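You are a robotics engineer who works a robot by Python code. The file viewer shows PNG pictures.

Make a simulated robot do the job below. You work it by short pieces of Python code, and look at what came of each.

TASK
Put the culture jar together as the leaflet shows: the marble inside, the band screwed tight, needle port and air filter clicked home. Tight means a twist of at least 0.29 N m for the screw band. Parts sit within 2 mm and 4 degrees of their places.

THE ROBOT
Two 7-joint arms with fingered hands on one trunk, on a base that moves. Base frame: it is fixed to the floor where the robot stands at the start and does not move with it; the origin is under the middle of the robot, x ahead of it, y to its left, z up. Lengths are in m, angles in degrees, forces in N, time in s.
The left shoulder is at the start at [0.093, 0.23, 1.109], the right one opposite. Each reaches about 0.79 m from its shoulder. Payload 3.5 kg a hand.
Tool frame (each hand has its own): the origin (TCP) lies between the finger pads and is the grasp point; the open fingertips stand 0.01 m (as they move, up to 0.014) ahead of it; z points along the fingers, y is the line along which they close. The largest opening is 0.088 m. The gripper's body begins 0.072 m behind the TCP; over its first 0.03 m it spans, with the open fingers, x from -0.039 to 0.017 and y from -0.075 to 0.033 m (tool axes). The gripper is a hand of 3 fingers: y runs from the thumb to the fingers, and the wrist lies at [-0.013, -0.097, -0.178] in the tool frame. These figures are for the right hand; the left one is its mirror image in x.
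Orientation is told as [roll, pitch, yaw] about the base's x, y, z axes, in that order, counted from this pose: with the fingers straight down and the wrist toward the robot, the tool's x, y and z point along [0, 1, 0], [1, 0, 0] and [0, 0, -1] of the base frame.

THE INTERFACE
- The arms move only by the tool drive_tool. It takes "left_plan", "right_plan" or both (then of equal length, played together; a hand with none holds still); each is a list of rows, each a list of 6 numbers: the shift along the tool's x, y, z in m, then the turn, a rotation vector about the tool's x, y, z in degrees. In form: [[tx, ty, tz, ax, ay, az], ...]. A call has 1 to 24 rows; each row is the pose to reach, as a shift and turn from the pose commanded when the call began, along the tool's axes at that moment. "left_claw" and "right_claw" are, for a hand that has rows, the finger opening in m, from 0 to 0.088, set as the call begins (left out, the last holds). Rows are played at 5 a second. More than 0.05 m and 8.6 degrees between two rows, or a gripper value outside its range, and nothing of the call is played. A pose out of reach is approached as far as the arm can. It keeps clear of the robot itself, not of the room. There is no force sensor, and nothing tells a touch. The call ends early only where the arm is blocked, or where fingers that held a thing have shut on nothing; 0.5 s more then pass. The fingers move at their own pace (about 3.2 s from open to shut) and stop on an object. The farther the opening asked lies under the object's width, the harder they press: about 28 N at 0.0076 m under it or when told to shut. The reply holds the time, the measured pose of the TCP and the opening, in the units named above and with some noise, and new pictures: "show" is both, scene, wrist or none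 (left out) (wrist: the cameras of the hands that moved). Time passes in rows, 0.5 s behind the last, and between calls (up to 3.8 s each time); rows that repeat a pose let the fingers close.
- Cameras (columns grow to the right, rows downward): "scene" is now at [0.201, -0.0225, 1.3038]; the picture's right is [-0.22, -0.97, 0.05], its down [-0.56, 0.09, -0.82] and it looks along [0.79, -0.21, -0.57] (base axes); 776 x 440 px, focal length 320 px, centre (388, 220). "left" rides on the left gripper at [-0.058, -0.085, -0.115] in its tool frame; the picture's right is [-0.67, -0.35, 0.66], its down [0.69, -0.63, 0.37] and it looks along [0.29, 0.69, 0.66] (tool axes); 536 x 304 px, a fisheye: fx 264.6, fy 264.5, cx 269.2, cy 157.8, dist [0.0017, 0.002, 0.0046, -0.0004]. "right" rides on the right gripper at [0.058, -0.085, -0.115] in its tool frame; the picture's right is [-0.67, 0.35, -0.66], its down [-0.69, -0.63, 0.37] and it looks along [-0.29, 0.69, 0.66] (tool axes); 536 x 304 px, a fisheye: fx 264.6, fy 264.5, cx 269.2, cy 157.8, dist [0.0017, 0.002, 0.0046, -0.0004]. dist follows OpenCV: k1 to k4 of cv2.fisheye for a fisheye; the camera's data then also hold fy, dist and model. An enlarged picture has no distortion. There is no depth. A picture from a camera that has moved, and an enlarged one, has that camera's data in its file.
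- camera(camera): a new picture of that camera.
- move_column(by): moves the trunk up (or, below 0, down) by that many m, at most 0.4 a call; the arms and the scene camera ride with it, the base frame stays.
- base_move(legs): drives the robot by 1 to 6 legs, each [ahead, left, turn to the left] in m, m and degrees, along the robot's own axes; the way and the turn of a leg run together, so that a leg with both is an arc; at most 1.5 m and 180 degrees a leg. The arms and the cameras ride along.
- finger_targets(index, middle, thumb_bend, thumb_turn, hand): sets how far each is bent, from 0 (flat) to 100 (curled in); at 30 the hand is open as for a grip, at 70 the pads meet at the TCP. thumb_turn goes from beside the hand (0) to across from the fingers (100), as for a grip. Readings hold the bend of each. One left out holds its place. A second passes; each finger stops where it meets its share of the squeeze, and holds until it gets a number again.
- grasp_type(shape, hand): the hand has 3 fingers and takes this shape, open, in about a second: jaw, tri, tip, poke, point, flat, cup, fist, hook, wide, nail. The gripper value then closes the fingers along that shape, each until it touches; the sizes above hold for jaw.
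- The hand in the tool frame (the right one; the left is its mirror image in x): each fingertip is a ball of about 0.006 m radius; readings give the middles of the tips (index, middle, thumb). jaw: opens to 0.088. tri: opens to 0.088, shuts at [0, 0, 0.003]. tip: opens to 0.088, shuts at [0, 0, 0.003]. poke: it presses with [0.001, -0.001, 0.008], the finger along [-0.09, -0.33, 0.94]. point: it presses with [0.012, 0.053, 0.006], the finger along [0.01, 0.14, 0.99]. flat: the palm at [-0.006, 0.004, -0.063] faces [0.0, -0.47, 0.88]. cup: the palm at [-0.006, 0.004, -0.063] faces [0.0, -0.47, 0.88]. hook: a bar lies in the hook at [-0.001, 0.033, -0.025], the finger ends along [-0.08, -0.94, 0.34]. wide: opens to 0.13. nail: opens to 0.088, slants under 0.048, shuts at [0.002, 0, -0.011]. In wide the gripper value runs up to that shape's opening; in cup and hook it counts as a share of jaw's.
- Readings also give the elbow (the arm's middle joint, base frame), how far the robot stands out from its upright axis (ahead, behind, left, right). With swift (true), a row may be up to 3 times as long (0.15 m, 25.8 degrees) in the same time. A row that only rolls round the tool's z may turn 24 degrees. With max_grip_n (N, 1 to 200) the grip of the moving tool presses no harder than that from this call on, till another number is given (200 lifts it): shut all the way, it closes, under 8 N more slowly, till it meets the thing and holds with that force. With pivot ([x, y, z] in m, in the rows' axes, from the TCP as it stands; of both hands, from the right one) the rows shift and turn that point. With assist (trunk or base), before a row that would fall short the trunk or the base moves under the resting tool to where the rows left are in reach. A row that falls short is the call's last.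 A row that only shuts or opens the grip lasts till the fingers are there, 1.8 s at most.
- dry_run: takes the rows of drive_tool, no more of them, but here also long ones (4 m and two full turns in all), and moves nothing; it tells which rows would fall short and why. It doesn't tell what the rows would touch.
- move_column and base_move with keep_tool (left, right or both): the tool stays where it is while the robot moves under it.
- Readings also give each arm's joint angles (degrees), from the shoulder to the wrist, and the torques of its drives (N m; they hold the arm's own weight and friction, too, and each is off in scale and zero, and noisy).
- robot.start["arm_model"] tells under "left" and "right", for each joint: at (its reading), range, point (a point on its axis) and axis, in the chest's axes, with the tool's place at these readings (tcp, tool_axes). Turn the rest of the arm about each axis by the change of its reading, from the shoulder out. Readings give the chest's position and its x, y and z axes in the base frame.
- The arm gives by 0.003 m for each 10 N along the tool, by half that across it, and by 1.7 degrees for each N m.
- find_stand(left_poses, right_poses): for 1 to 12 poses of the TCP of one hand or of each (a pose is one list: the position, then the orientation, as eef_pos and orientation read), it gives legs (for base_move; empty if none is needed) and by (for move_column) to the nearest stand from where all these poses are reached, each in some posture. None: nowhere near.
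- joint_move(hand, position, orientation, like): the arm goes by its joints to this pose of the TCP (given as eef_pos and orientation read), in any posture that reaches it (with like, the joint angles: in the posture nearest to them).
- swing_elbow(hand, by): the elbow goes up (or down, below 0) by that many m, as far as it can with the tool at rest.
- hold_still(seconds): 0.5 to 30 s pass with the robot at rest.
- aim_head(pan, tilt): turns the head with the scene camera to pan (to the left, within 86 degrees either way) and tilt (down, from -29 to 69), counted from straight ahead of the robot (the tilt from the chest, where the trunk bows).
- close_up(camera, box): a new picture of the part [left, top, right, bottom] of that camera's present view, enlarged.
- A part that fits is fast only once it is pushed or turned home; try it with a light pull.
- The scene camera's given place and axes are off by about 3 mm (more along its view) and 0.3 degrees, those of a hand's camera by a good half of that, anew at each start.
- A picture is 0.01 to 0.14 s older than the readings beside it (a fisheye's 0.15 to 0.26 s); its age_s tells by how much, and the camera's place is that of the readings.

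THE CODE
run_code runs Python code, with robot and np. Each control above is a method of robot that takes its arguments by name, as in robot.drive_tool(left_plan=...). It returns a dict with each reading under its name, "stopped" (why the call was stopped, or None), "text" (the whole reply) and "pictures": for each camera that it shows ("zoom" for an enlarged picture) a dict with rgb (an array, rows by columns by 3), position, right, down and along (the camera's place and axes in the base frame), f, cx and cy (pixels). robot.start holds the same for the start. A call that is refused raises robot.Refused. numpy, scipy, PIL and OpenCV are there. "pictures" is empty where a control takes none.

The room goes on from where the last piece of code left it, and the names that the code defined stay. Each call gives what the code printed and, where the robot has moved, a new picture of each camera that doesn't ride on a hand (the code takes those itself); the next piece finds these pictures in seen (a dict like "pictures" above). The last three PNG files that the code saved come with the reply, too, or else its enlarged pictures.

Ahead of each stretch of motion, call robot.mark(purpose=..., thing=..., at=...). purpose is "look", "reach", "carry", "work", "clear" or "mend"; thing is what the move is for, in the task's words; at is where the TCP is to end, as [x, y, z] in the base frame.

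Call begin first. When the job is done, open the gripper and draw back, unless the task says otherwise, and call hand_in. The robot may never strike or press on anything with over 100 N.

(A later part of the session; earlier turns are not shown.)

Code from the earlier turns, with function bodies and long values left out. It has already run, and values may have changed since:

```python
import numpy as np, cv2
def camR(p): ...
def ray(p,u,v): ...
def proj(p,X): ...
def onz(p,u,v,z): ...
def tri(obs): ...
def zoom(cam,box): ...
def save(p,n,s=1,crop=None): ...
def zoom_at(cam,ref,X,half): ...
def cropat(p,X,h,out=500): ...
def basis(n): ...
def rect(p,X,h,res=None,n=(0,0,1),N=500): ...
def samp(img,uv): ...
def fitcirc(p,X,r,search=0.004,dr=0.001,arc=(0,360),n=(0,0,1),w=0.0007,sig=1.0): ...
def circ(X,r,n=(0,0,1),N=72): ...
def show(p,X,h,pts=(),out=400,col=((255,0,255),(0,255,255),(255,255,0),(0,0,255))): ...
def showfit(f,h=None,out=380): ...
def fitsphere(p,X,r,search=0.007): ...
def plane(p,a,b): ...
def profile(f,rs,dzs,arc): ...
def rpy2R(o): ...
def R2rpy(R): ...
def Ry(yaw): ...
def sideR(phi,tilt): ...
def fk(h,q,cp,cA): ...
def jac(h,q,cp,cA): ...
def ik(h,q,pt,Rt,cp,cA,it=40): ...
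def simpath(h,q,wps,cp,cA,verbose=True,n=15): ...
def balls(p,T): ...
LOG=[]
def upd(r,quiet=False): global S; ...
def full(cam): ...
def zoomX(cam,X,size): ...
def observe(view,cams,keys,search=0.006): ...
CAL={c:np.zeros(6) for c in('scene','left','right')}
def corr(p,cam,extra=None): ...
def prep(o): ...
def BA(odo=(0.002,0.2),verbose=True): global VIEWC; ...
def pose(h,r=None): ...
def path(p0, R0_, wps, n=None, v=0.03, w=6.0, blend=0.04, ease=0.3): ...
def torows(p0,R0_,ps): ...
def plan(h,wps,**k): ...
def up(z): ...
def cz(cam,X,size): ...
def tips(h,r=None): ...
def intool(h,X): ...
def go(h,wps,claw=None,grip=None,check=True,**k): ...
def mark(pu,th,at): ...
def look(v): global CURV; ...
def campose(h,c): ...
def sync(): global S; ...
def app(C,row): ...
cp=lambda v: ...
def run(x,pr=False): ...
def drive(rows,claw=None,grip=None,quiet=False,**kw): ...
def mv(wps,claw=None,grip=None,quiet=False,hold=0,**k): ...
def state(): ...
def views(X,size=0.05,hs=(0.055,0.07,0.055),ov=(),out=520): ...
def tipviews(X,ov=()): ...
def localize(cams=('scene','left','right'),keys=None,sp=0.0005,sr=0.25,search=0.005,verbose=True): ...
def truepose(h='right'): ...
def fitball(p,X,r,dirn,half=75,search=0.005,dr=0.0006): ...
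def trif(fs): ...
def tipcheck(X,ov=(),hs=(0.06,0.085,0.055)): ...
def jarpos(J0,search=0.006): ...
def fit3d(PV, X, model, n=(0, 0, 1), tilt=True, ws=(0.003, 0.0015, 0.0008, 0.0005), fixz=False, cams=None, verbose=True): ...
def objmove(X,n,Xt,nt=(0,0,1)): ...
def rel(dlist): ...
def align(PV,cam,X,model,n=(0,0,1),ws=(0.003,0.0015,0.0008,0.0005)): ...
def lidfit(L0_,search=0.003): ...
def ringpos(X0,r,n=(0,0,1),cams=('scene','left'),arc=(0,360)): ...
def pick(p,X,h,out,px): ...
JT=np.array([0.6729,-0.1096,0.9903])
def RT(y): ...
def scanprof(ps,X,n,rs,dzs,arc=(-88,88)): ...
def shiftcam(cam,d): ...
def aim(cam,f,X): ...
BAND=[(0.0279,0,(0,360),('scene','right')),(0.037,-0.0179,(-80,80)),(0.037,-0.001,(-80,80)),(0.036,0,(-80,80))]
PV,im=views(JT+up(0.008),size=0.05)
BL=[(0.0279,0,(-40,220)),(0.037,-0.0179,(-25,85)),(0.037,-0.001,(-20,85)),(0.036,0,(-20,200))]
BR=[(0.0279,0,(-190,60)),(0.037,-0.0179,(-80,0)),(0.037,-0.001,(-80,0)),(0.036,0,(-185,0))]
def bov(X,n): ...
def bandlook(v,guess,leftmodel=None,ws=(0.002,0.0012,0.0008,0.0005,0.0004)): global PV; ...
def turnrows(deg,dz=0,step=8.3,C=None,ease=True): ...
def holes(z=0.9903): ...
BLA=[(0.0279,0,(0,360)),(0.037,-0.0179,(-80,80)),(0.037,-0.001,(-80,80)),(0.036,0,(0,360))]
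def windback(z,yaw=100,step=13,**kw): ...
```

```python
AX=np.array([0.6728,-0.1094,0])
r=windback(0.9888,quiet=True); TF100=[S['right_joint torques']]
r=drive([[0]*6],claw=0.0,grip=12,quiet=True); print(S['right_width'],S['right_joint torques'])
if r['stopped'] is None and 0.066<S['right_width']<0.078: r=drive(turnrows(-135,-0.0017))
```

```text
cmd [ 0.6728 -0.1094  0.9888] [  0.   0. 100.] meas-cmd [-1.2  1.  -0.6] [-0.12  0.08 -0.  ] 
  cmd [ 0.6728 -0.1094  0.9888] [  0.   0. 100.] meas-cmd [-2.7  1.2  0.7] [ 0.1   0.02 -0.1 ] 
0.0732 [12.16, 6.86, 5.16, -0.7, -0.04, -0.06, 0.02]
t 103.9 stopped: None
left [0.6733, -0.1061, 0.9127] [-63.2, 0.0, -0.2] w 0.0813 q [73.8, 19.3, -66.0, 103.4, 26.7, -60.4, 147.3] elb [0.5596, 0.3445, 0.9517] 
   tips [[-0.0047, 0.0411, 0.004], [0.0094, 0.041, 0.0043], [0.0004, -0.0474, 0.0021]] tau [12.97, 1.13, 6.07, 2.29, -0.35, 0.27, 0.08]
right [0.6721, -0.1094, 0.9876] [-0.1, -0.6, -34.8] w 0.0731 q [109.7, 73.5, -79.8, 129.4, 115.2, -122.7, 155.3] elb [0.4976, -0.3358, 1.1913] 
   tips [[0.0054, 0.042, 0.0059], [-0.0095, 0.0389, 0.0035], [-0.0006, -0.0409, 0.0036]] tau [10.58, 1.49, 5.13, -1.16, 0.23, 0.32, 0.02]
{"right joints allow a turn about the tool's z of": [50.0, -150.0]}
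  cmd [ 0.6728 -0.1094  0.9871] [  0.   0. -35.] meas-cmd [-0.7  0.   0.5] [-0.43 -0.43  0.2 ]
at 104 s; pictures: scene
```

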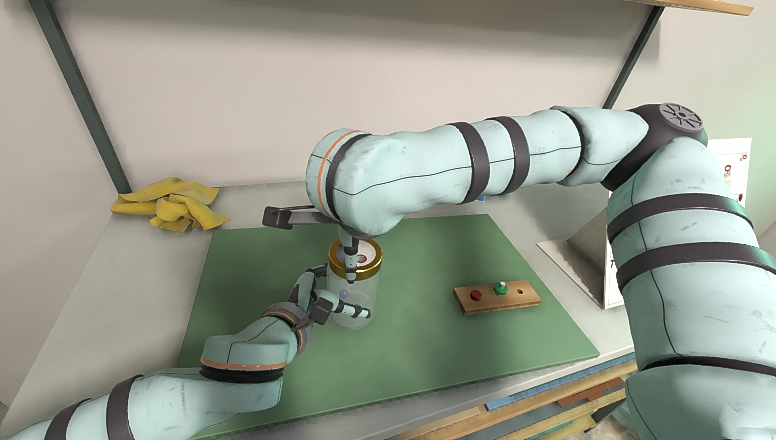

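```python
o=bandlook('31',np.array([0.671,-0.1085,0.9942]),BLA); holes()
def gap(o,ang=7.6):
    X,n=o['right']; u=np.array([np.cos(np.radians(ang)),np.sin(np.radians(ang)),0]); res={}
    for c in('left','right'):
        X,n=o[c]; f=fitcirc(PV[c],X-up(max(X[2]-0.9903,0.002))+0.0134*u,0.0057,0.003,0) if c=='right' else None
        if f is None:
            Y=fit3d(PV,X-up(max(X[2]-0.9906,0.002))+0.0134*u,[(0.0057,0,(0,360))],tilt=False,cams=('left',),ws=(0.0006,0.0004,0.0003),verbose=False)[0]; uv=proj(PV[c],Y)[0]
        else: uv=f['uv']
        oo,d=ray(PV[c],*uv); res[c]=(oo-X,d)
    A=np.zeros((3,3));b=np.zeros(3)
    for oo,d in res.values(): M_=np.eye(3)-np.outer(d,d);A+=M_;b+=M_@oo
    g=np.linalg.solve(A,b); print('green hole rel. band top',(g*1e3).round(2),'angle',np.degrees(np.arctan2(g[1],g[0])).round(1)); return g
gap(o); print('lip',scanprof([PV['left']],o['left'][0],o['left'][1],np.arange(.0278,.0281,.0001),np.arange(-.005,-.0005,.0001),(205,260)))
save(show(cz('left',JT+[0.015,0,0],0.02),JT+[0.015,0,0],0.022,[],700),'b.png')
```

```text
settled [ 0.6714 -0.1088  0.9891] [  0.05  -0.74 -34.92] meas-cmd [-1.4  0.6  2. ]
every row is in reach
left fingertips at the last pose, as now bent (base frame): [[0.714, -0.113, 0.916], [0.713, -0.106, 0.903], [0.626, -0.108, 0.911]]
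right fingertips at the last pose, as now bent (base frame): [[0.708, -0.129, 0.982], [0.697, -0.139, 0.984], [0.637, -0.086, 0.984]]
Lcam [ 0.5884 -0.028   1.0168]
fit [ 0.6716 -0.1089  0.9947] tilt [0.04 0.22] {'left': [0.85, 0.93, 0.83, 0.92]}
fit [ 0.6708 -0.1084  0.9945] tilt [0.11 0.09] {'scene': [0.83, 0.96, 0.89, 0.91]}
fit [ 0.6719 -0.109   0.9946] tilt [-0.18  0.53] {'right': [0.96, 1.0, 1.0, 0.89]}
band in tool [ 0.0001  0.0006 -0.0055] [0.387  0.2853]
hole [ 0.6597 -0.1107  0.9903] 0.73
green hole rel. band top [14.16  1.12 -3.71] angle 4.5
lip [(6.9, 28.1, -2.2), (5.2, 27.8, -3.7), (2.9, 28.1, -0.6)]
at 104 s; pictures: scene, a.png, b.png
```

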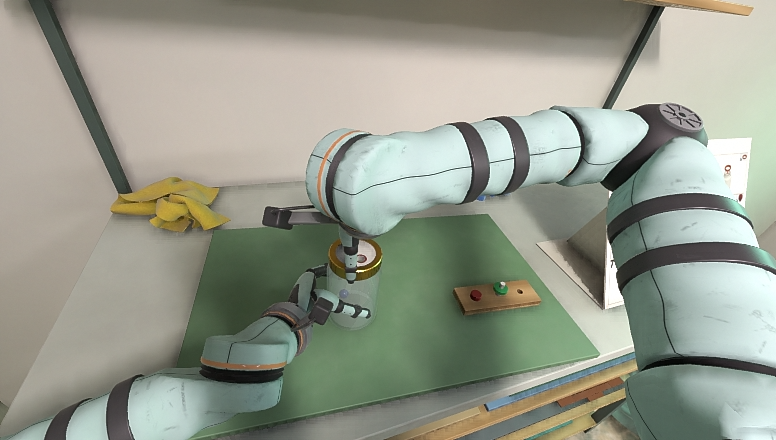

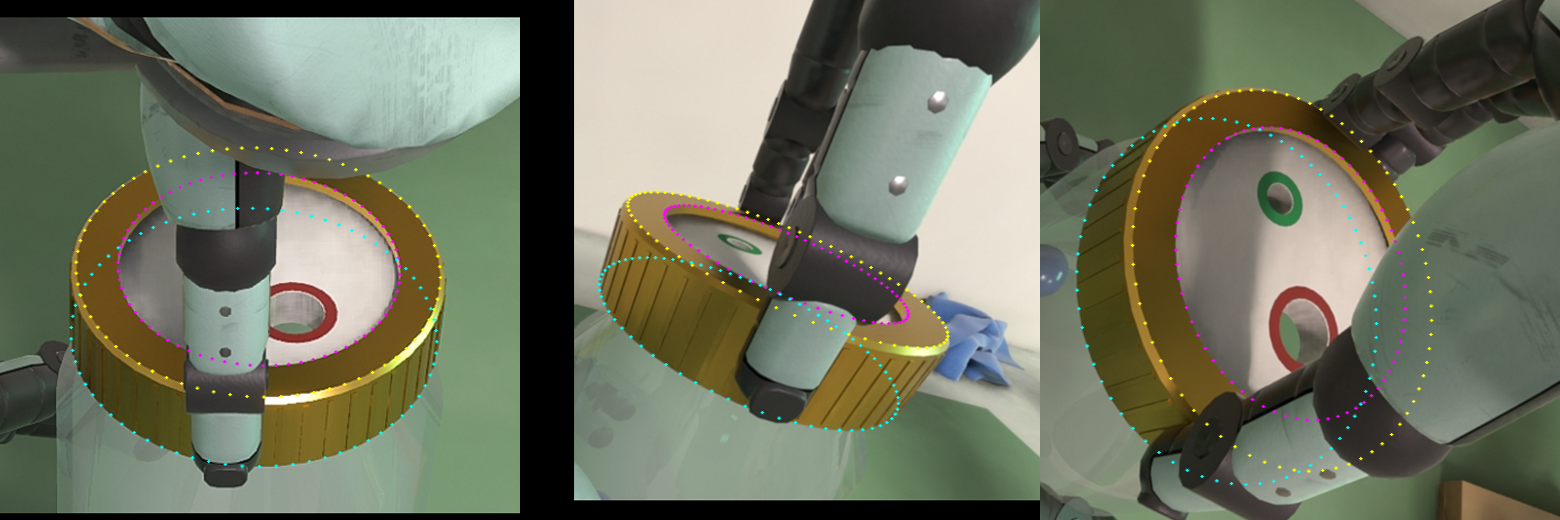

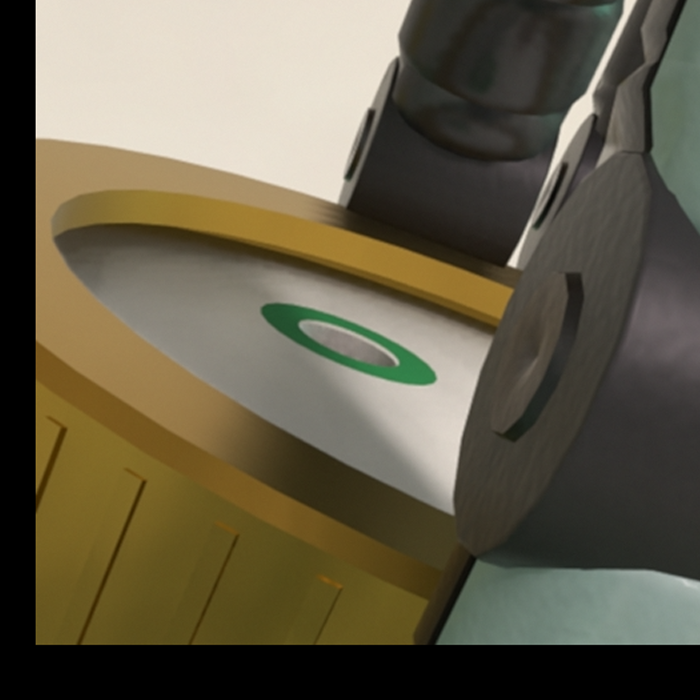

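```python
r=windback(0.9872,quiet=True); TF100.append(S['right_joint torques'])
r=drive([[0]*6],claw=0.0,grip=14,quiet=True); print(S['right_width'],S['right_joint torques'])
if r['stopped'] is None and 0.066<S['right_width']<0.078: r=drive(turnrows(-115,-0.0014))
# gravity model from free poses
def greg(h,l):
    q=l[h+'_joint angles']; p,R,P,A=fk(h,q,l['chest position'],l['chest axes']); g=np.array([0,0,9.81]); cols=[]
    for pt,upto in((P[1],1),(P[3],3),(P[5],5),(p,7)):
        cols.append([A[i]@np.cross(pt-P[i],g) if i<upto else 0 for i in range(7)])
    for v,upto in((R[:,0],7),(R[:,1],7),(A[6],6),(A[5],5),(A[3],3)): cols.append([A[i]@np.cross(v*0.1,g) if i<upto else 0 for i in range(7)])
    return np.c_[np.array(cols).T,np.eye(7)]
SG=np.array([0.55,0.55,0.3,0.25,0.1,0.06,0.025])
free=[l for l in LOG if l['clock'] in(3.5,4.4,8.9,11.6,16.8,17.8,20.1,23.4,24.8,26.9,31.5,38.8,42.3,45.9,52.4,56.5,68.3,76.2,87.1)]+[robot.start]
A_=np.vstack([greg('right',l)/SG[:,None] for l in free]); b_=np.concatenate([np.array(l['right_joint torques'])/SG for l in free])
GP=np.linalg.solve(A_.T@A_+0.01*np.eye(A_.shape[1]),A_.T@b_); print('resid',((A_@GP-b_).reshape(-1,7)*SG).std(0))
def wrench(l=None,prior=(6,6,10,0.15,0.08,1.0)):
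    l=l or S; t=np.array(l['right_joint torques'])-greg('right',l)@GP; Jm=jac('right',l['right_joint angles'],l['chest position'],l['chest axes']); R=pose('right',l)[1]
    Jt=np.c_[Jm[:3].T@R,Jm[3:].T@R]/SG[:,None]; H=Jt.T@Jt+np.diag(1/np.array(prior)**2); w=np.linalg.solve(H,Jt.T@(t/SG))
    print(l['clock'],'tool wrench F',w[:3].round(1),'M',w[3:].round(2),'sd',np.sqrt(np.diag(np.linalg.inv(H)))[[2,5]].round(2)); return w
for l in LOG[-14:]: wrench(l)
```

```text
cmd [ 0.6728 -0.1094  0.9872] [  0.   0. 100.] meas-cmd [-1.1  1.  -0.1] [-0.02  0.1   0.2 ] 
  cmd [ 0.6728 -0.1094  0.9872] [  0.   0. 100.] meas-cmd [-0.7  0.7 -0.4] [-0.03  0.2  -0.  ] 
0.0717 [12.3, 6.71, 5.84, -0.7, 0.17, 0.09, 0.01]
t 113.4 stopped: None
left [0.6734, -0.1058, 0.9127] [-63.2, 0.0, -0.2] w 0.0818 q [73.4, 19.3, -66.2, 103.1, 26.2, -59.9, 147.3] elb [0.556, 0.3448, 0.9526] 
   tips [[-0.0045, 0.0423, 0.0041], [0.0094, 0.041, 0.0043], [0.0004, -0.0474, 0.0021]] tau [13.38, 0.49, 5.72, 1.11, -0.31, 0.03, 0.13]
right [0.6738, -0.1086, 0.9853] [0.0, 0.2, -14.7] w 0.0714 q [97.7, 79.4, -67.9, 132.4, 102.9, -108.2, 125.9] elb [0.4754, -0.3656, 1.1675] 
   tips [[0.0051, 0.0377, 0.003], [-0.0083, 0.0381, 0.0029], [-0.0006, -0.0433, 0.0038]] tau [11.91, 2.86, 5.28, -1.32, -0.04, 0.19, 0.06]
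{"right joints allow a turn about the tool's z of": [70.0, -130.0]}
  cmd [ 0.6728 -0.1094  0.9858] [  0.   0. -15.] meas-cmd [ 1.   0.8 -0.5] [0.05 0.19 0.3 ] 
resid [0.3372 0.499  0.1445 0.1787 0.052  0.0319 0.0254]
76.2 tool wrench F [-0.3  0.  -0.1] M [-0.03  0.01 -0.05] sd [0.76 0.06]
77.2 tool wrench F [-0.1  0.5  1. ] M [0.11 0.01 0.01] sd [0.76 0.06]
78.6 tool wrench F [-0.4  0.1  0.5] M [ 0.06 -0.03  0.03] sd [0.76 0.06]
79.6 tool wrench F [-3.3 -2.   8. ] M [ 0.16 -0.02  0.13] sd [0.76 0.06]
83.5 tool wrench F [ 0.4 -1.8  3.8] M [ 0.05 -0.02  0.11] sd [0.93 0.06]
87.1 tool wrench F [-0.7 -0.1 -0.3] M [-0.    0.03  0.03] sd [0.76 0.06]
89.5 tool wrench F [ 0.9 -0.   1.2] M [-0.01 -0.02 -0.01] sd [0.76 0.06]
93.6 tool wrench F [ 1.5 -2.4  3.9] M [ 0.03 -0.01  0.06] sd [0.93 0.06]
98.2 tool wrench F [ 0.1  0.4 -0.6] M [ 0.04  0.02 -0.  ] sd [0.76 0.06]
99.8 tool wrench F [ 0.1 -0.6  1.8] M [ 0.09 -0.    0.02] sd [0.76 0.06]
103.9 tool wrench F [ 0.7 -2.3  2.5] M [ 0.15 -0.02  0.05] sd [0.93 0.06]
108.4 tool wrench F [-0.3  0.4  0.4] M [ 0.05  0.01 -0.01] sd [0.76 0.06]
110.1 tool wrench F [ 0.1 -0.3  0.3] M [ 0.06  0.   -0.01] sd [0.76 0.06]
113.4 tool wrench F [ 1.2 -1.3  0.2] M [ 0.15 -0.01  0.04] sd [0.93 0.06]
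at 113 s; pictures: scene
```

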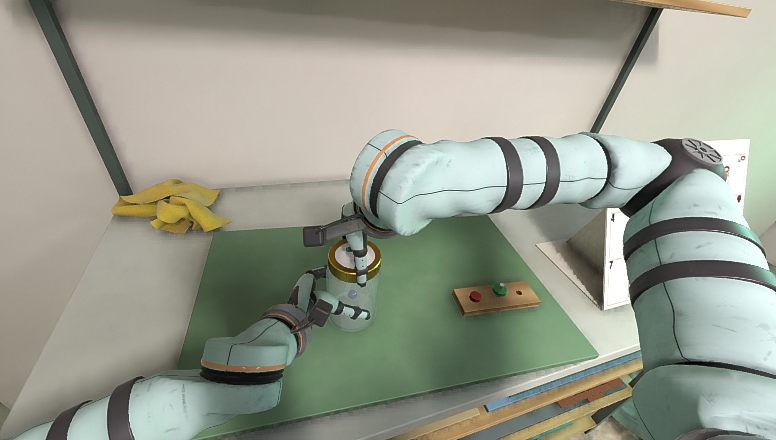

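```python
o=bandlook('32',np.array([0.671,-0.1085,0.9932]),BLA); holes(); gap(o)
save(show(cz('left',JT+[0.015,0,0],0.02),JT+[0.015,0,0],0.022,[],700),'b.png')
```

```text
settled [ 0.6722 -0.1092  0.986 ] [  0.16  -0.06 -14.82] meas-cmd [-0.6  0.2  0.2]
every row is in reach
left fingertips at the last pose, as now bent (base frame): [[0.715, -0.113, 0.916], [0.713, -0.106, 0.903], [0.626, -0.108, 0.911]]
right fingertips at the last pose, as now bent (base frame): [[0.709, -0.114, 0.983], [0.705, -0.127, 0.983], [0.63, -0.097, 0.983]]
Lcam [ 0.5884 -0.0277  1.0168]
fit [ 0.6716 -0.1086  0.9935] tilt [0.01 0.24] {'left': [0.72, 0.85, 0.7, 0.78]}
fit [ 0.6708 -0.1078  0.9932] tilt [0.11 0.31] {'scene': [0.8, 0.94, 0.85, 0.96]}
fit [ 0.6725 -0.1088  0.9929] tilt [-0.24  0.32] {'right': [0.92, 1.0, 1.0, 0.95]}
band in tool [ 0.0005  0.0002 -0.0069] [ 0.4115 -0.2607]
hole [ 0.6856 -0.1066  0.9903] 0.68
green hole rel. band top [15.23  0.13 -3.44] angle 0.5
at 113 s; pictures: scene, a.png, b.png
```

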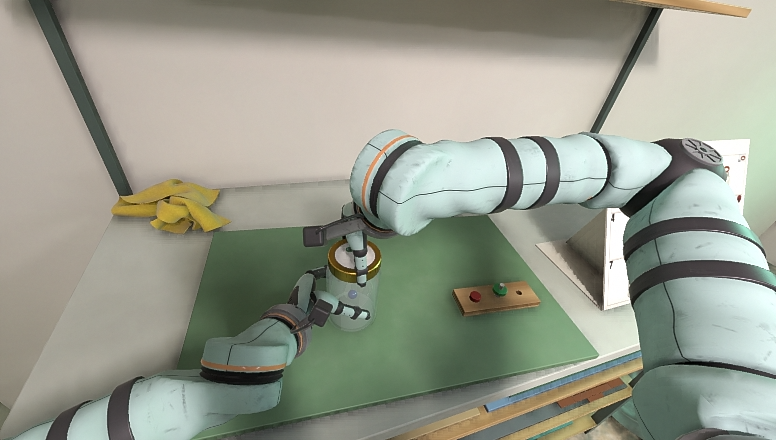

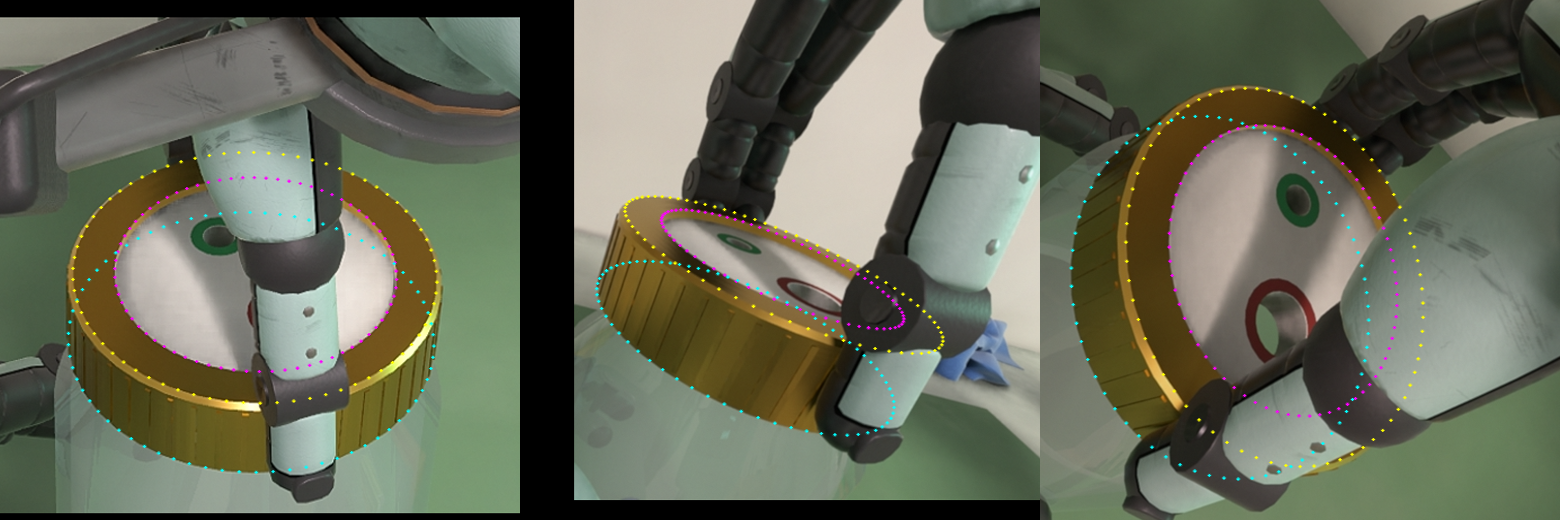

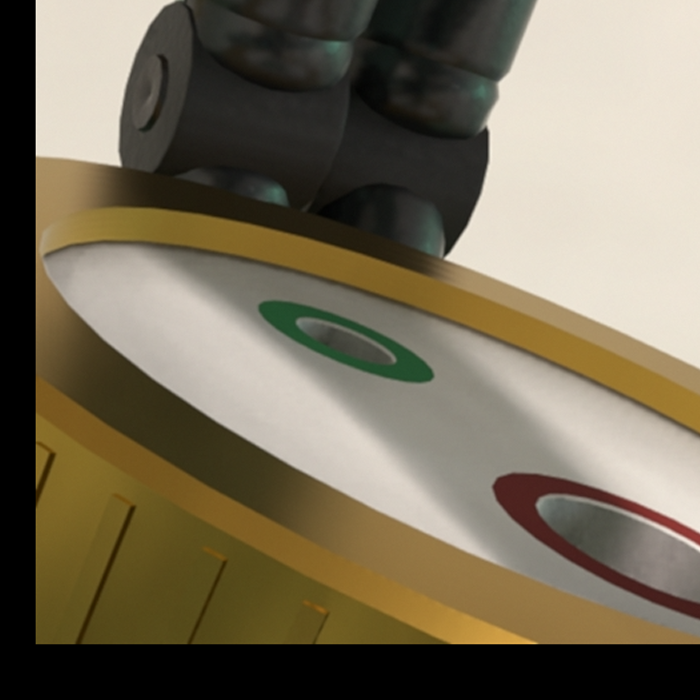

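```python
AX=np.array([0.6725,-0.1091,0])
r=windback(0.9862,yaw=95,quiet=True); wrench()
r=drive([[0]*6],claw=0.0,grip=16,quiet=True); print(S['right_width']); wrench()
if r['stopped'] is None and 0.066<S['right_width']<0.078: r=drive(turnrows(-41,-0.0008)); wrench()
```

```text
cmd [ 0.6725 -0.1091  0.9862] [ 0.  0. 95.] meas-cmd [-0.8  1.1 -0.1] [ 0.21 -0.08  0.2 ] 
117.5 tool wrench F [-0.2  0.8  0.5] M [ 0.03 -0.01  0.05] sd [0.77 0.06]
  cmd [ 0.6725 -0.1091  0.9862] [ 0.  0. 95.] meas-cmd [-2.6  1.3 -1.2] [ 0.31 -0.07  0.2 ] 
0.0679
119.8 tool wrench F [ 1.3 -0.  -1.9] M [ 0.05 -0.   -0.01] sd [0.77 0.06]
t 121.5 stopped: None
left [0.6734, -0.107, 0.9124] [-63.1, 0.1, -0.4] w 0.0821 q [73.8, 19.4, -66.1, 103.4, 26.7, -60.0, 147.2] elb [0.5605, 0.3444, 0.9503] 
   tips [[-0.0045, 0.0423, 0.0041], [0.0094, 0.041, 0.0043], [0.001, -0.0462, 0.0024]] tau [13.1, 2.79, 6.38, 1.06, -0.51, -0.24, 0.1]
right [0.6701, -0.108, 0.9849] [0.1, 0.0, 54.3] w 0.0684 q [77.9, 88.1, -50.4, 120.2, 121.6, -67.9, 17.1] elb [0.4251, -0.401, 1.1362] 
   tips [[0.0056, 0.0374, 0.0028], [-0.0102, 0.0373, 0.0023], [-0.002, -0.0434, 0.0026]] tau [10.29, 6.67, 5.97, -0.79, 0.54, 0.4, 0.18]
{"right joints allow a turn about the tool's z of": [140.0, -60.0]}
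  cmd [ 0.6725 -0.1091  0.9854] [ 0.  0. 54.] meas-cmd [-2.4  1.1 -0.5] [0.06 0.08 0.3 ] 
121.5 tool wrench F [ 2.4 -1.5 -1.4] M [-0.    0.03  0.1 ] sd [0.85 0.06]
at 121 s; pictures: scene
```

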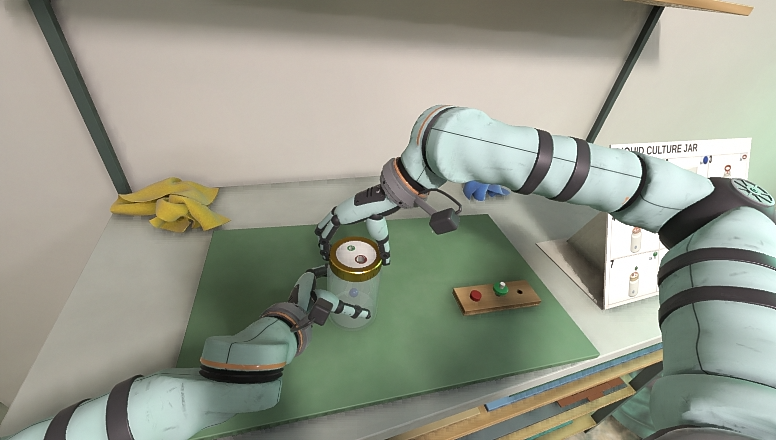

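```python
o=bandlook('33',np.array([0.671,-0.109,0.9928]),BLA); holes()
def knurl(o):
    X,n=o['left']; a,b,n=basis(n); p=cz('left',X+0.03*np.array([-0.72,0.69,0])-up(0.009),0.03); img=p['rgb'].astype(float)
    th=np.radians(np.arange(100,190,0.1)); U=np.cos(th)[:,None]*a+np.sin(th)[:,None]*b
    return np.array([samp(img,proj(p,X+dz*n+0.0372*U)) for dz in np.arange(-0.001,-0.018,-0.0001)]).astype(np.uint8)
KN=[knurl(o)]
r=drive(turnrows(-12,-0.0005,step=6,ease=False)); wrench()
```

```text
settled [ 0.6702 -0.1077  0.9859] [ 0.08 -0.19 54.21] meas-cmd [-2.3  1.4  0.5]
every row is in reach
left fingertips at the last pose, as now bent (base frame): [[0.715, -0.113, 0.916], [0.713, -0.106, 0.903], [0.626, -0.108, 0.911]]
right fingertips at the last pose, as now bent (base frame): [[0.688, -0.075, 0.982], [0.701, -0.084, 0.982], [0.647, -0.144, 0.982]]
Lcam [ 0.5877 -0.0297  1.0172]
fit [ 0.6717 -0.1118  0.9922] tilt [ 0.62 -1.33] {'left': [0.88, 0.94, 0.98, 0.82]}
fit [ 0.6703 -0.1098  0.9925] tilt [-0.11  0.  ] {'scene': [1.0, 1.0, 1.0, 1.0]}
fit [ 0.6701 -0.1089  0.9921] tilt [-0.07 -0.35] {'right': [0.92, 1.0, 1.0, 0.92]}
band in tool [-0.0006 -0.0011 -0.0062] [-0.0641 -0.1389]
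hole [ 0.6588 -0.1114  0.9903] 1.0
hole [ 0.6848 -0.1089  0.9903] 1.0
lid angle 5.6 centre [ 0.6712 -0.1102  0.9903]
t 122.4 stopped: None
left [0.672, -0.1064, 0.9121] [-63.2, 0.1, -0.9] w 0.0816 q [73.9, 19.7, -66.2, 103.3, 26.9, -59.3, 146.8] elb [0.5608, 0.348, 0.9522] 
   tips [[-0.0056, 0.0408, 0.0042], [0.0091, 0.0399, 0.0041], [0.001, -0.0462, 0.0024]] tau [13.35, 2.14, 5.97, 0.6, -0.48, -0.18, 0.15]
right [0.6695, -0.1083, 0.9846] [-0.1, -0.2, 42.7] w 0.0686 q [79.7, 89.5, -52.2, 124.5, 112.1, -67.3, 34.5] elb [0.4213, -0.4045, 1.1408] 
   tips [[0.0066, 0.0369, 0.0025], [-0.0082, 0.0366, 0.0032], [-0.0027, -0.0444, 0.0029]] tau [9.2, 5.71, 5.01, -1.17, 0.59, 0.45, 0.26]
{"right joints allow a turn about the tool's z of": [90.0, -70.0]}
  cmd [ 0.6725 -0.1091  0.9849] [ 0.  0. 42.] meas-cmd [-3.   0.8 -0.3] [ 0.06 -0.22  0.7 ] 
122.4 tool wrench F [ 2.2 -0.4  1.1] M [0.05 0.09 0.17] sd [0.88 0.06]
at 122 s; pictures: scene, a.png
```

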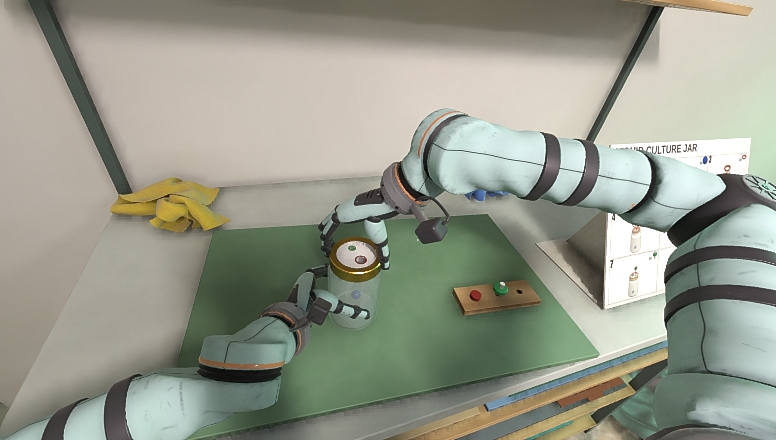

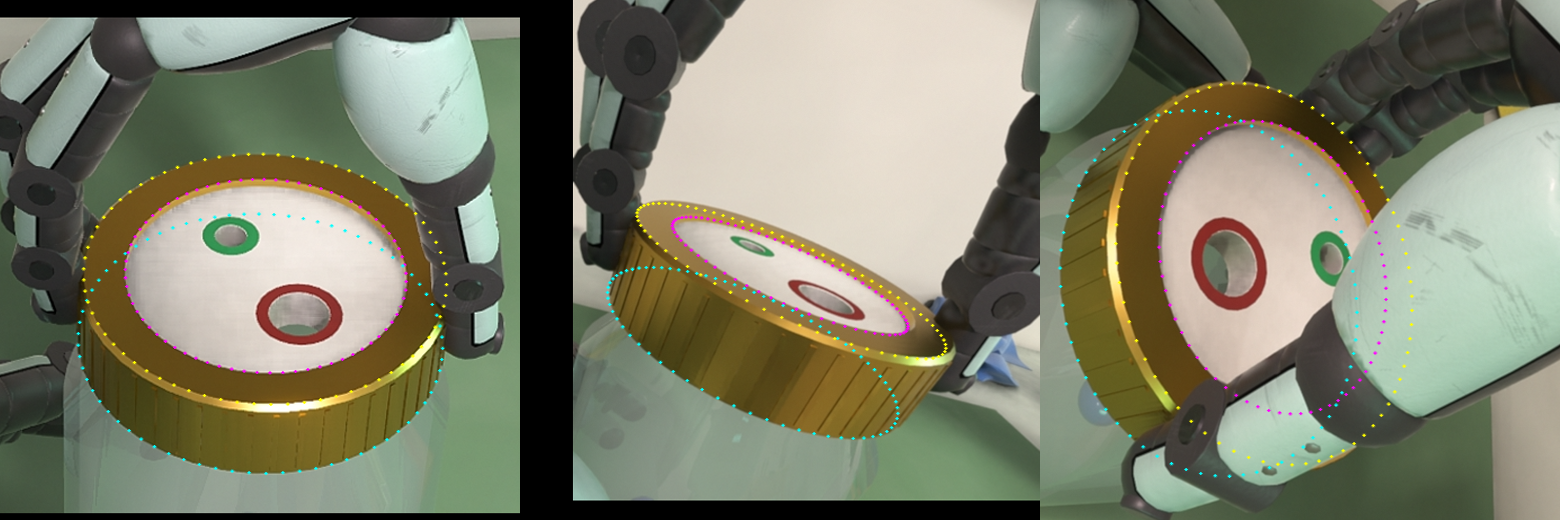

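```python
o=bandlook('34',np.array([0.671,-0.109,0.9928]),BLA); holes(); KN.append(knurl(o)); save(np.vstack(KN),'b.png',1.5)
```

```text
settled [ 0.6705 -0.1075  0.9863] [ 0.01 -0.37 42.76] meas-cmd [-2.   1.6  1.4]
every row is in reach
left fingertips at the last pose, as now bent (base frame): [[0.714, -0.113, 0.916], [0.712, -0.106, 0.903], [0.626, -0.108, 0.911]]
right fingertips at the last pose, as now bent (base frame): [[0.693, -0.08, 0.982], [0.704, -0.09, 0.982], [0.639, -0.139, 0.982]]
Lcam [ 0.5876 -0.0281  1.0168]
fit [ 0.6699 -0.1093  0.9937] tilt [-1.94 -0.06] {'left': [0.72, 0.63, 0.81, 0.62]}
fit [ 0.6692 -0.1098  0.9928] tilt [-0.1   0.29] {'scene': [1.0, 1.0, 0.93, 0.93]}
fit [ 0.6699 -0.1089  0.9929] tilt [-0.19  0.23] {'right': [0.94, 1.0, 1.0, 0.95]}
band in tool [-0.0007 -0.0014 -0.0067] [0.3073 0.3861]
hole [ 0.6579 -0.1108  0.9903] 1.0
hole [ 0.684  -0.11    0.9903] 1.0
lid angle 1.8 centre [ 0.6704 -0.1104  0.9903]
at 122 s; pictures: scene, a.png, b.png
```

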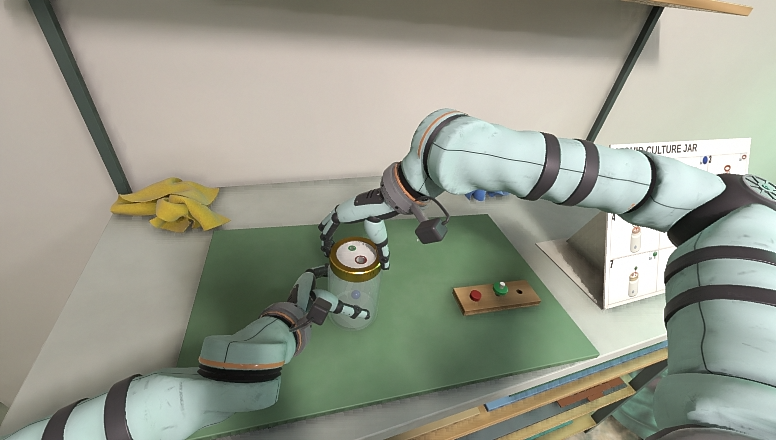

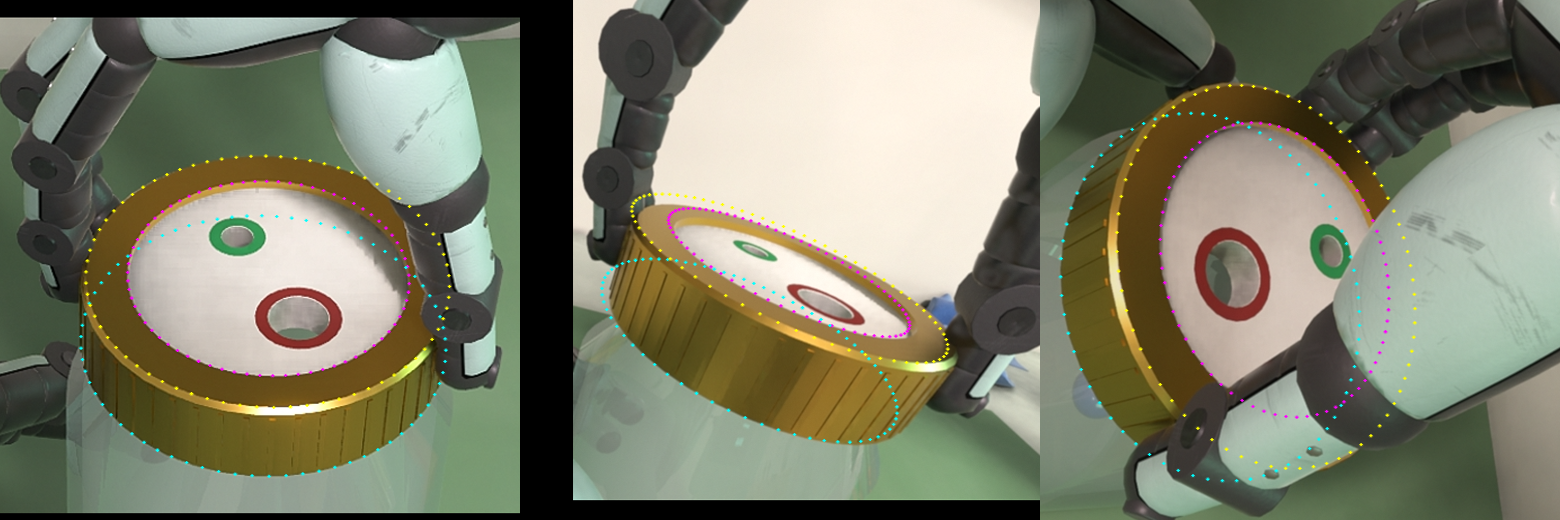

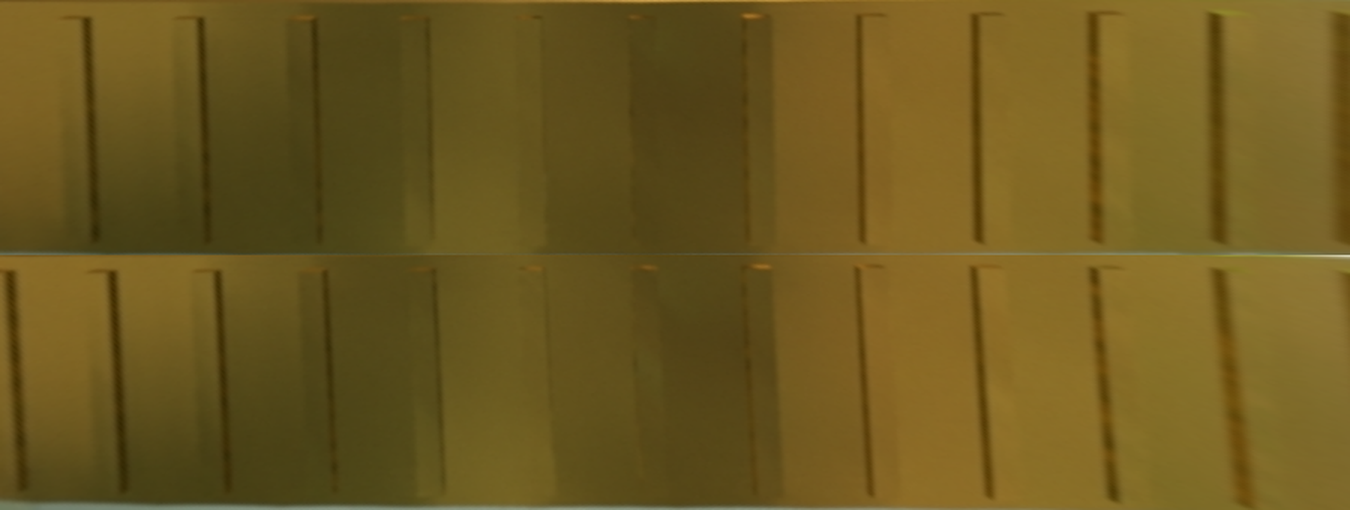

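```python
r=drive(turnrows(-12,-0.0003,step=4,ease=False)); wrench()
```

```text
t 123.4 stopped: None
left [0.6723, -0.1076, 0.9137] [-63.1, 0.1, -0.4] w 0.0758 q [74.0, 19.2, -66.2, 102.9, 26.9, -59.8, 147.0] elb [0.5607, 0.3438, 0.9533] 
   tips [[-0.0056, 0.0408, 0.0042], [0.0091, 0.0399, 0.0041], [-0.0025, -0.0459, 0.0024]] tau [10.72, 2.22, 5.35, 1.25, -0.18, -0.44, 0.06]
right [0.6693, -0.1074, 0.9878] [0.0, -0.3, 30.4] w 0.0679 q [82.7, 89.2, -54.3, 128.3, 103.8, -71.5, 55.2] elb [0.4244, -0.3998, 1.1457] 
   tips [[0.0046, 0.0341, 0.004], [-0.0106, 0.0367, 0.0032], [0.0065, -0.0402, 0.004]] tau [8.34, 7.26, 4.13, -2.08, -0.83, -0.78, -0.01]
{"right joints allow a turn about the tool's z of": [80.0, -90.0]}
  cmd [ 0.6725 -0.1091  0.9846] [ 0.  0. 30.] meas-cmd [-3.2  1.7  3.2] [ 0.15 -0.26  0.4 ] 
123.4 tool wrench F [-4.1 -1.3  3.3] M [-0.08 -0.06  0.21] sd [0.91 0.05]
at 123 s; pictures: scene
```

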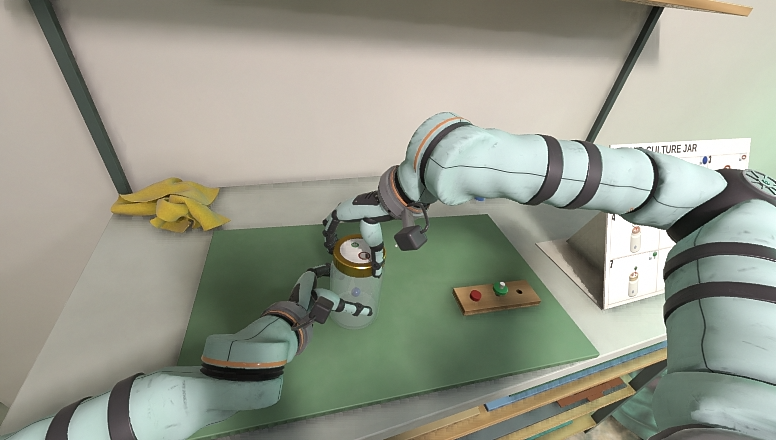

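```python
def bandlook2(v,g):
    o=bandlook(v,g,BLA); best=None
    for d in([0,0,0],[0.001,-0.001,0],[0,-0.0015,0],[0.0015,0,0],[0,0,-0.001]):
        X,n=fit3d(PV,o['scene'][0]+d,BLA,cams=('left',),tilt=False,ws=(0.0015,0.0008,0.0005),verbose=False); X,n=fit3d(PV,X,BLA,cams=('left',),ws=(0.0005,0.0004),verbose=False)
        if best is None or np.hypot(*n[:2])<np.hypot(*best[1][:2]): best=(X,n)
    o['left']=fit3d(PV,best[0],BLA,n=best[1],cams=('left',),ws=(0.0004,)); return o
o=bandlook2('35',np.array([0.6688,-0.110,0.9927])); holes(); KN.append(knurl(o)); save(np.vstack(KN),'b.png',1.5)
save(cz('scene',JT-up(0.06),0.08),'c.png',1.5)
```

```text
settled [ 0.67   -0.1067  0.9883] [ 0.04 -0.37 30.33] meas-cmd [-2.5  2.4  3.7]
every row is in reach
left fingertips at the last pose, as now bent (base frame): [[0.714, -0.113, 0.916], [0.712, -0.106, 0.903], [0.627, -0.111, 0.915]]
right fingertips at the last pose, as now bent (base frame): [[0.698, -0.087, 0.981], [0.708, -0.098, 0.982], [0.633, -0.123, 0.981]]
Lcam [ 0.5885 -0.0305  1.0169]
fit [ 0.6672 -0.1075  0.9946] tilt [ 1.05 -1.44] {'left': [0.65, 0.2, 0.5, 0.68]}
fit [ 0.6655 -0.1076  0.9972] tilt [-0.62 -0.1 ] {'scene': [0.55, 0.26, 0.3, 0.39]}
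fit [ 0.6692 -0.1106  0.9936] tilt [-4.34  3.52] {'right': [0.44, 0.22, 0.26, 0.42]}
band in tool [-0.0029 -0.0026 -0.0052] [ 5.237  -1.5916]
fit [ 0.668  -0.1107  0.997 ] tilt [ 0.48 -0.16] {'left': [0.44, 0.19, 0.56, 0.42]}
hole [ 0.6631 -0.1184  0.9903] 0.59
hole [ 0.6886 -0.1165  0.9903] 0.84
lid angle 4.3 centre [ 0.6753 -0.1175  0.9903]
at 123 s; pictures: scene, a.png, b.png, c.png
```

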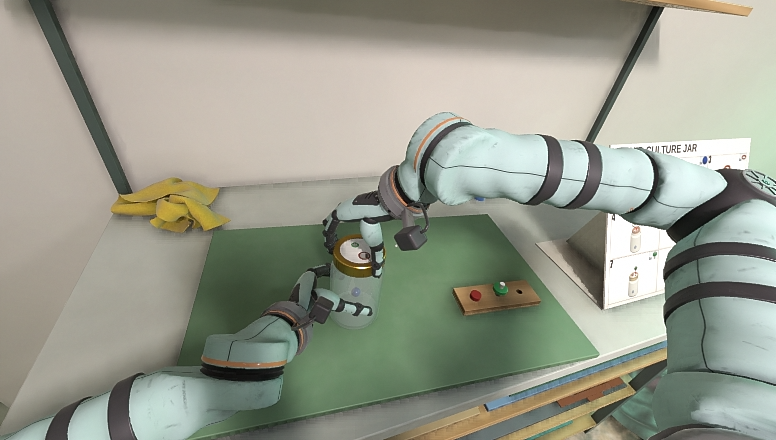

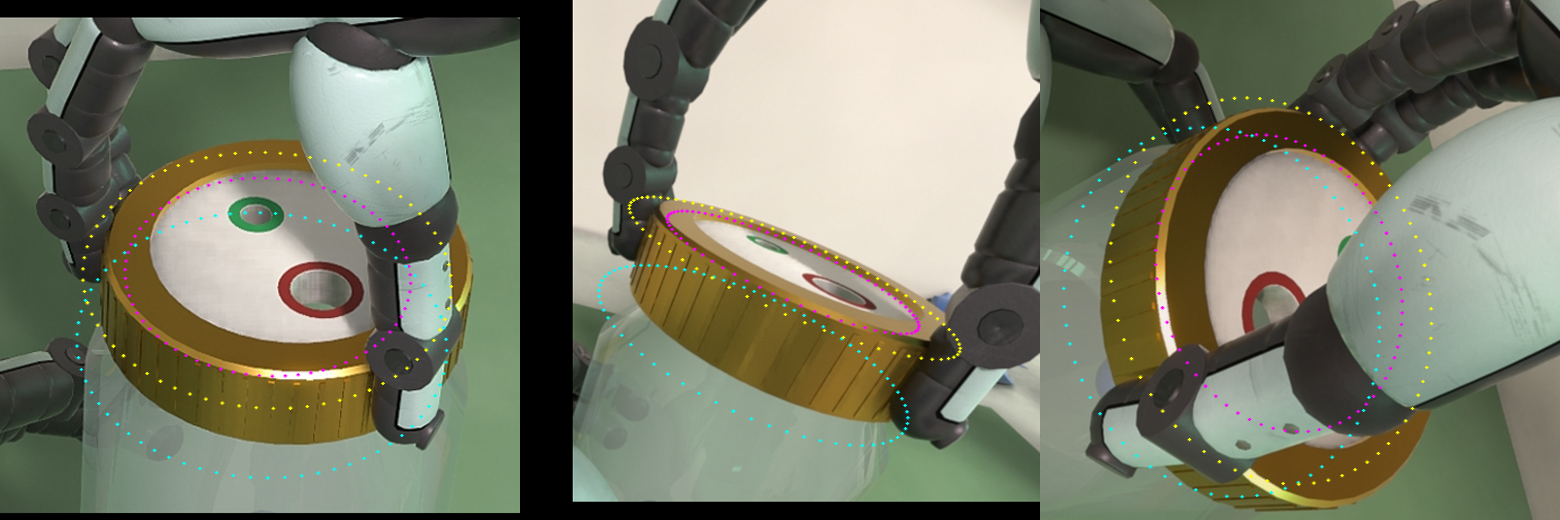

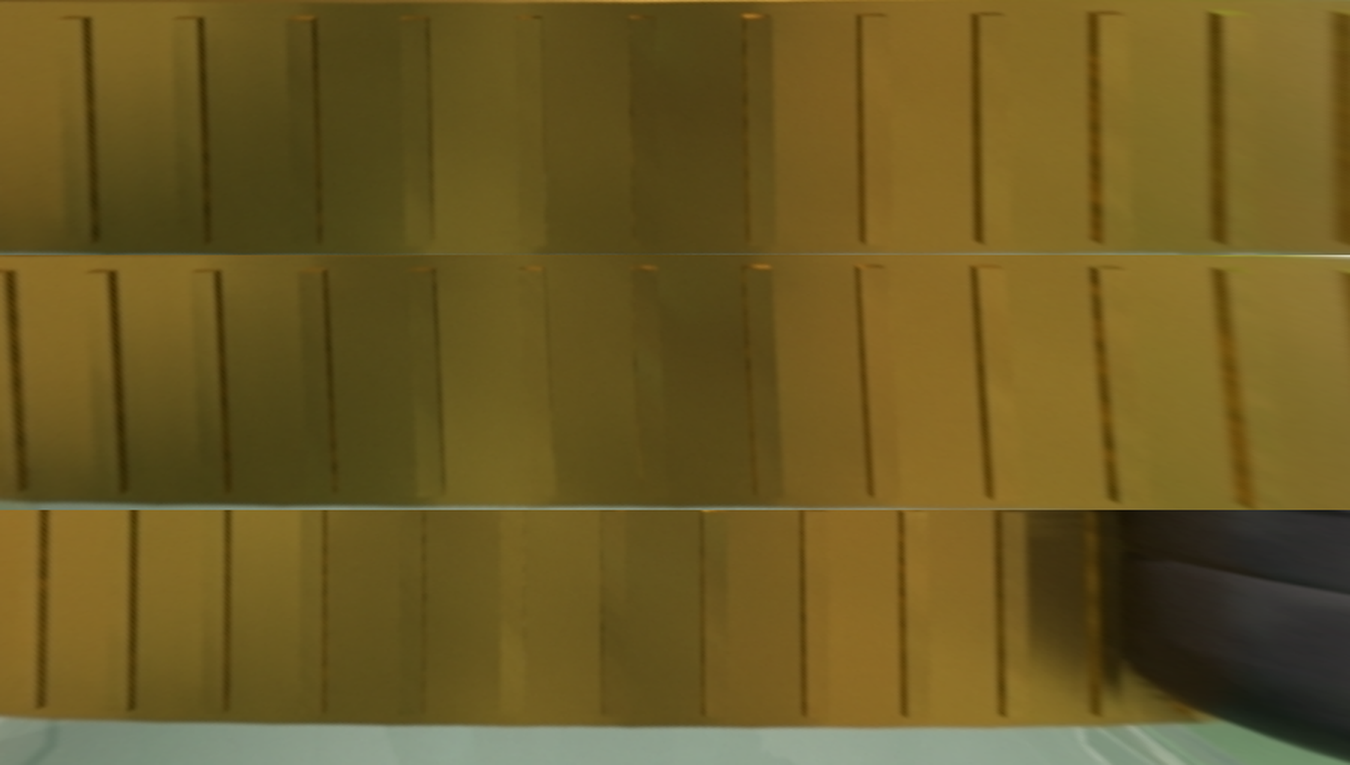

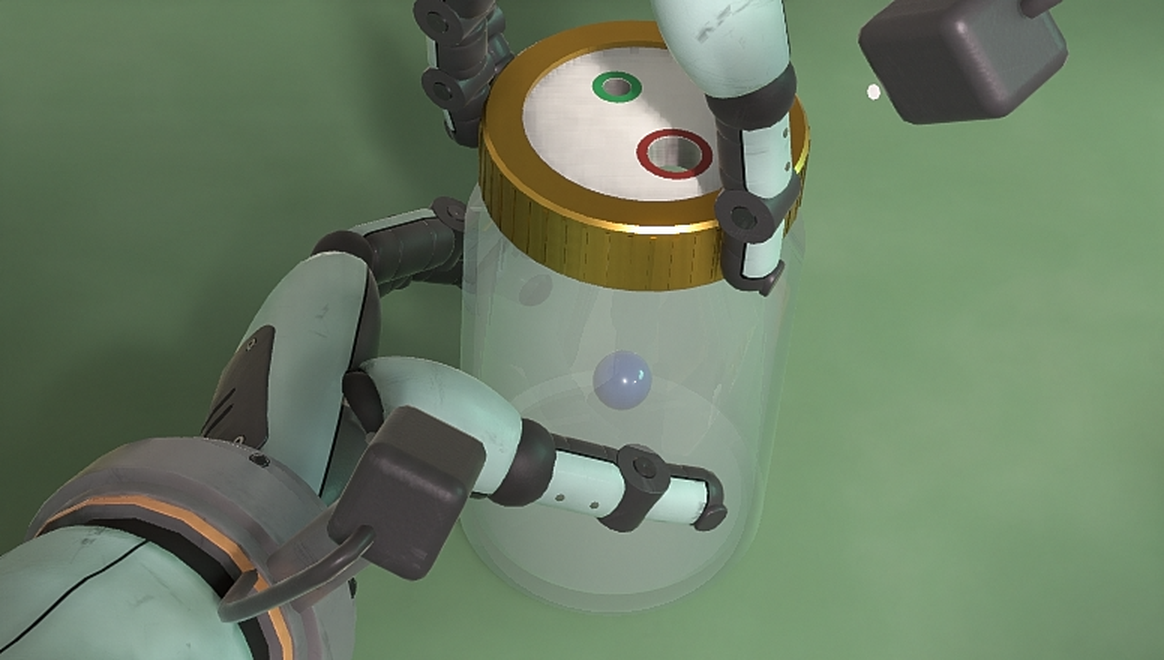

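```python
def bandfit(g,cams=('scene','left','right')):
    f=fitcirc(PV['scene'],g,0.0279,0.012,0.0004); out={}
    out['scene']=fit3d(PV,f['X'],BAND,cams=('scene',),ws=(0.002,0.0012,0.0008,0.0005,0.0004))
    for c,m in(('left',BLA),('right',BR)):
        if c not in cams: continue
        X0,n0=out['scene']
        if c=='right': X0=fitcirc(PV[c],X0,0.0279,0.004,0.0004,n=n0)['X']
        X,n=fit3d(PV,X0,m,n=n0,cams=(c,),tilt=False,ws=(0.002,0.0012,0.0008),verbose=False); out[c]=fit3d(PV,X,m,n=n0,cams=(c,),ws=(0.0008,0.0005,0.0004))
    save(np.hstack([show(PV[c],out['scene'][0],h,bov(*out[c]),520) for c,h in zip(CAL,(0.055,0.06,0.055)) if c in out]),'a.png')
    if 'right' in out: tp=truepose(); print('band in tool',tp[1].T@(out['right'][0]-tp[0]),np.degrees(tp[1].T@out['right'][1])[:2])
    return out
o=bandfit(np.array([0.673,-0.115,0.9945]))
X,n=o['scene']; p=cz('scene',X-0.125*n,0.05); f2=fitcirc(p,X-0.1255*n,0.0400,search=0.006,dr=0.0004,n=n); print('bottom',f2['X'],f2['frac'],np.degrees((X-f2['X'])[:2]/0.1255))
KN[-1]=knurl(o); save(np.vstack(KN),'b.png',1.5)
```

```text
fit [ 0.6728 -0.1161  0.9943] tilt [ 1.93 -2.09] {'scene': [0.85, 0.89, 0.89, 0.8]}
fit [ 0.6735 -0.1175  0.9942] tilt [ 1.93 -1.7 ] {'left': [0.98, 0.96, 0.83, 0.88]}
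fit [ 0.6738 -0.116   0.9949] tilt [ 1.68 -1.97] {'right': [0.73, 1.0, 1.0, 0.84]}
band in tool [-0.0099 -0.0014 -0.0066] [-2.5147  0.8244]
bottom [ 0.6689 -0.1119  0.8689] 0.6 [ 1.7776 -1.9345]
at 123 s; pictures: a.png, b.png
```

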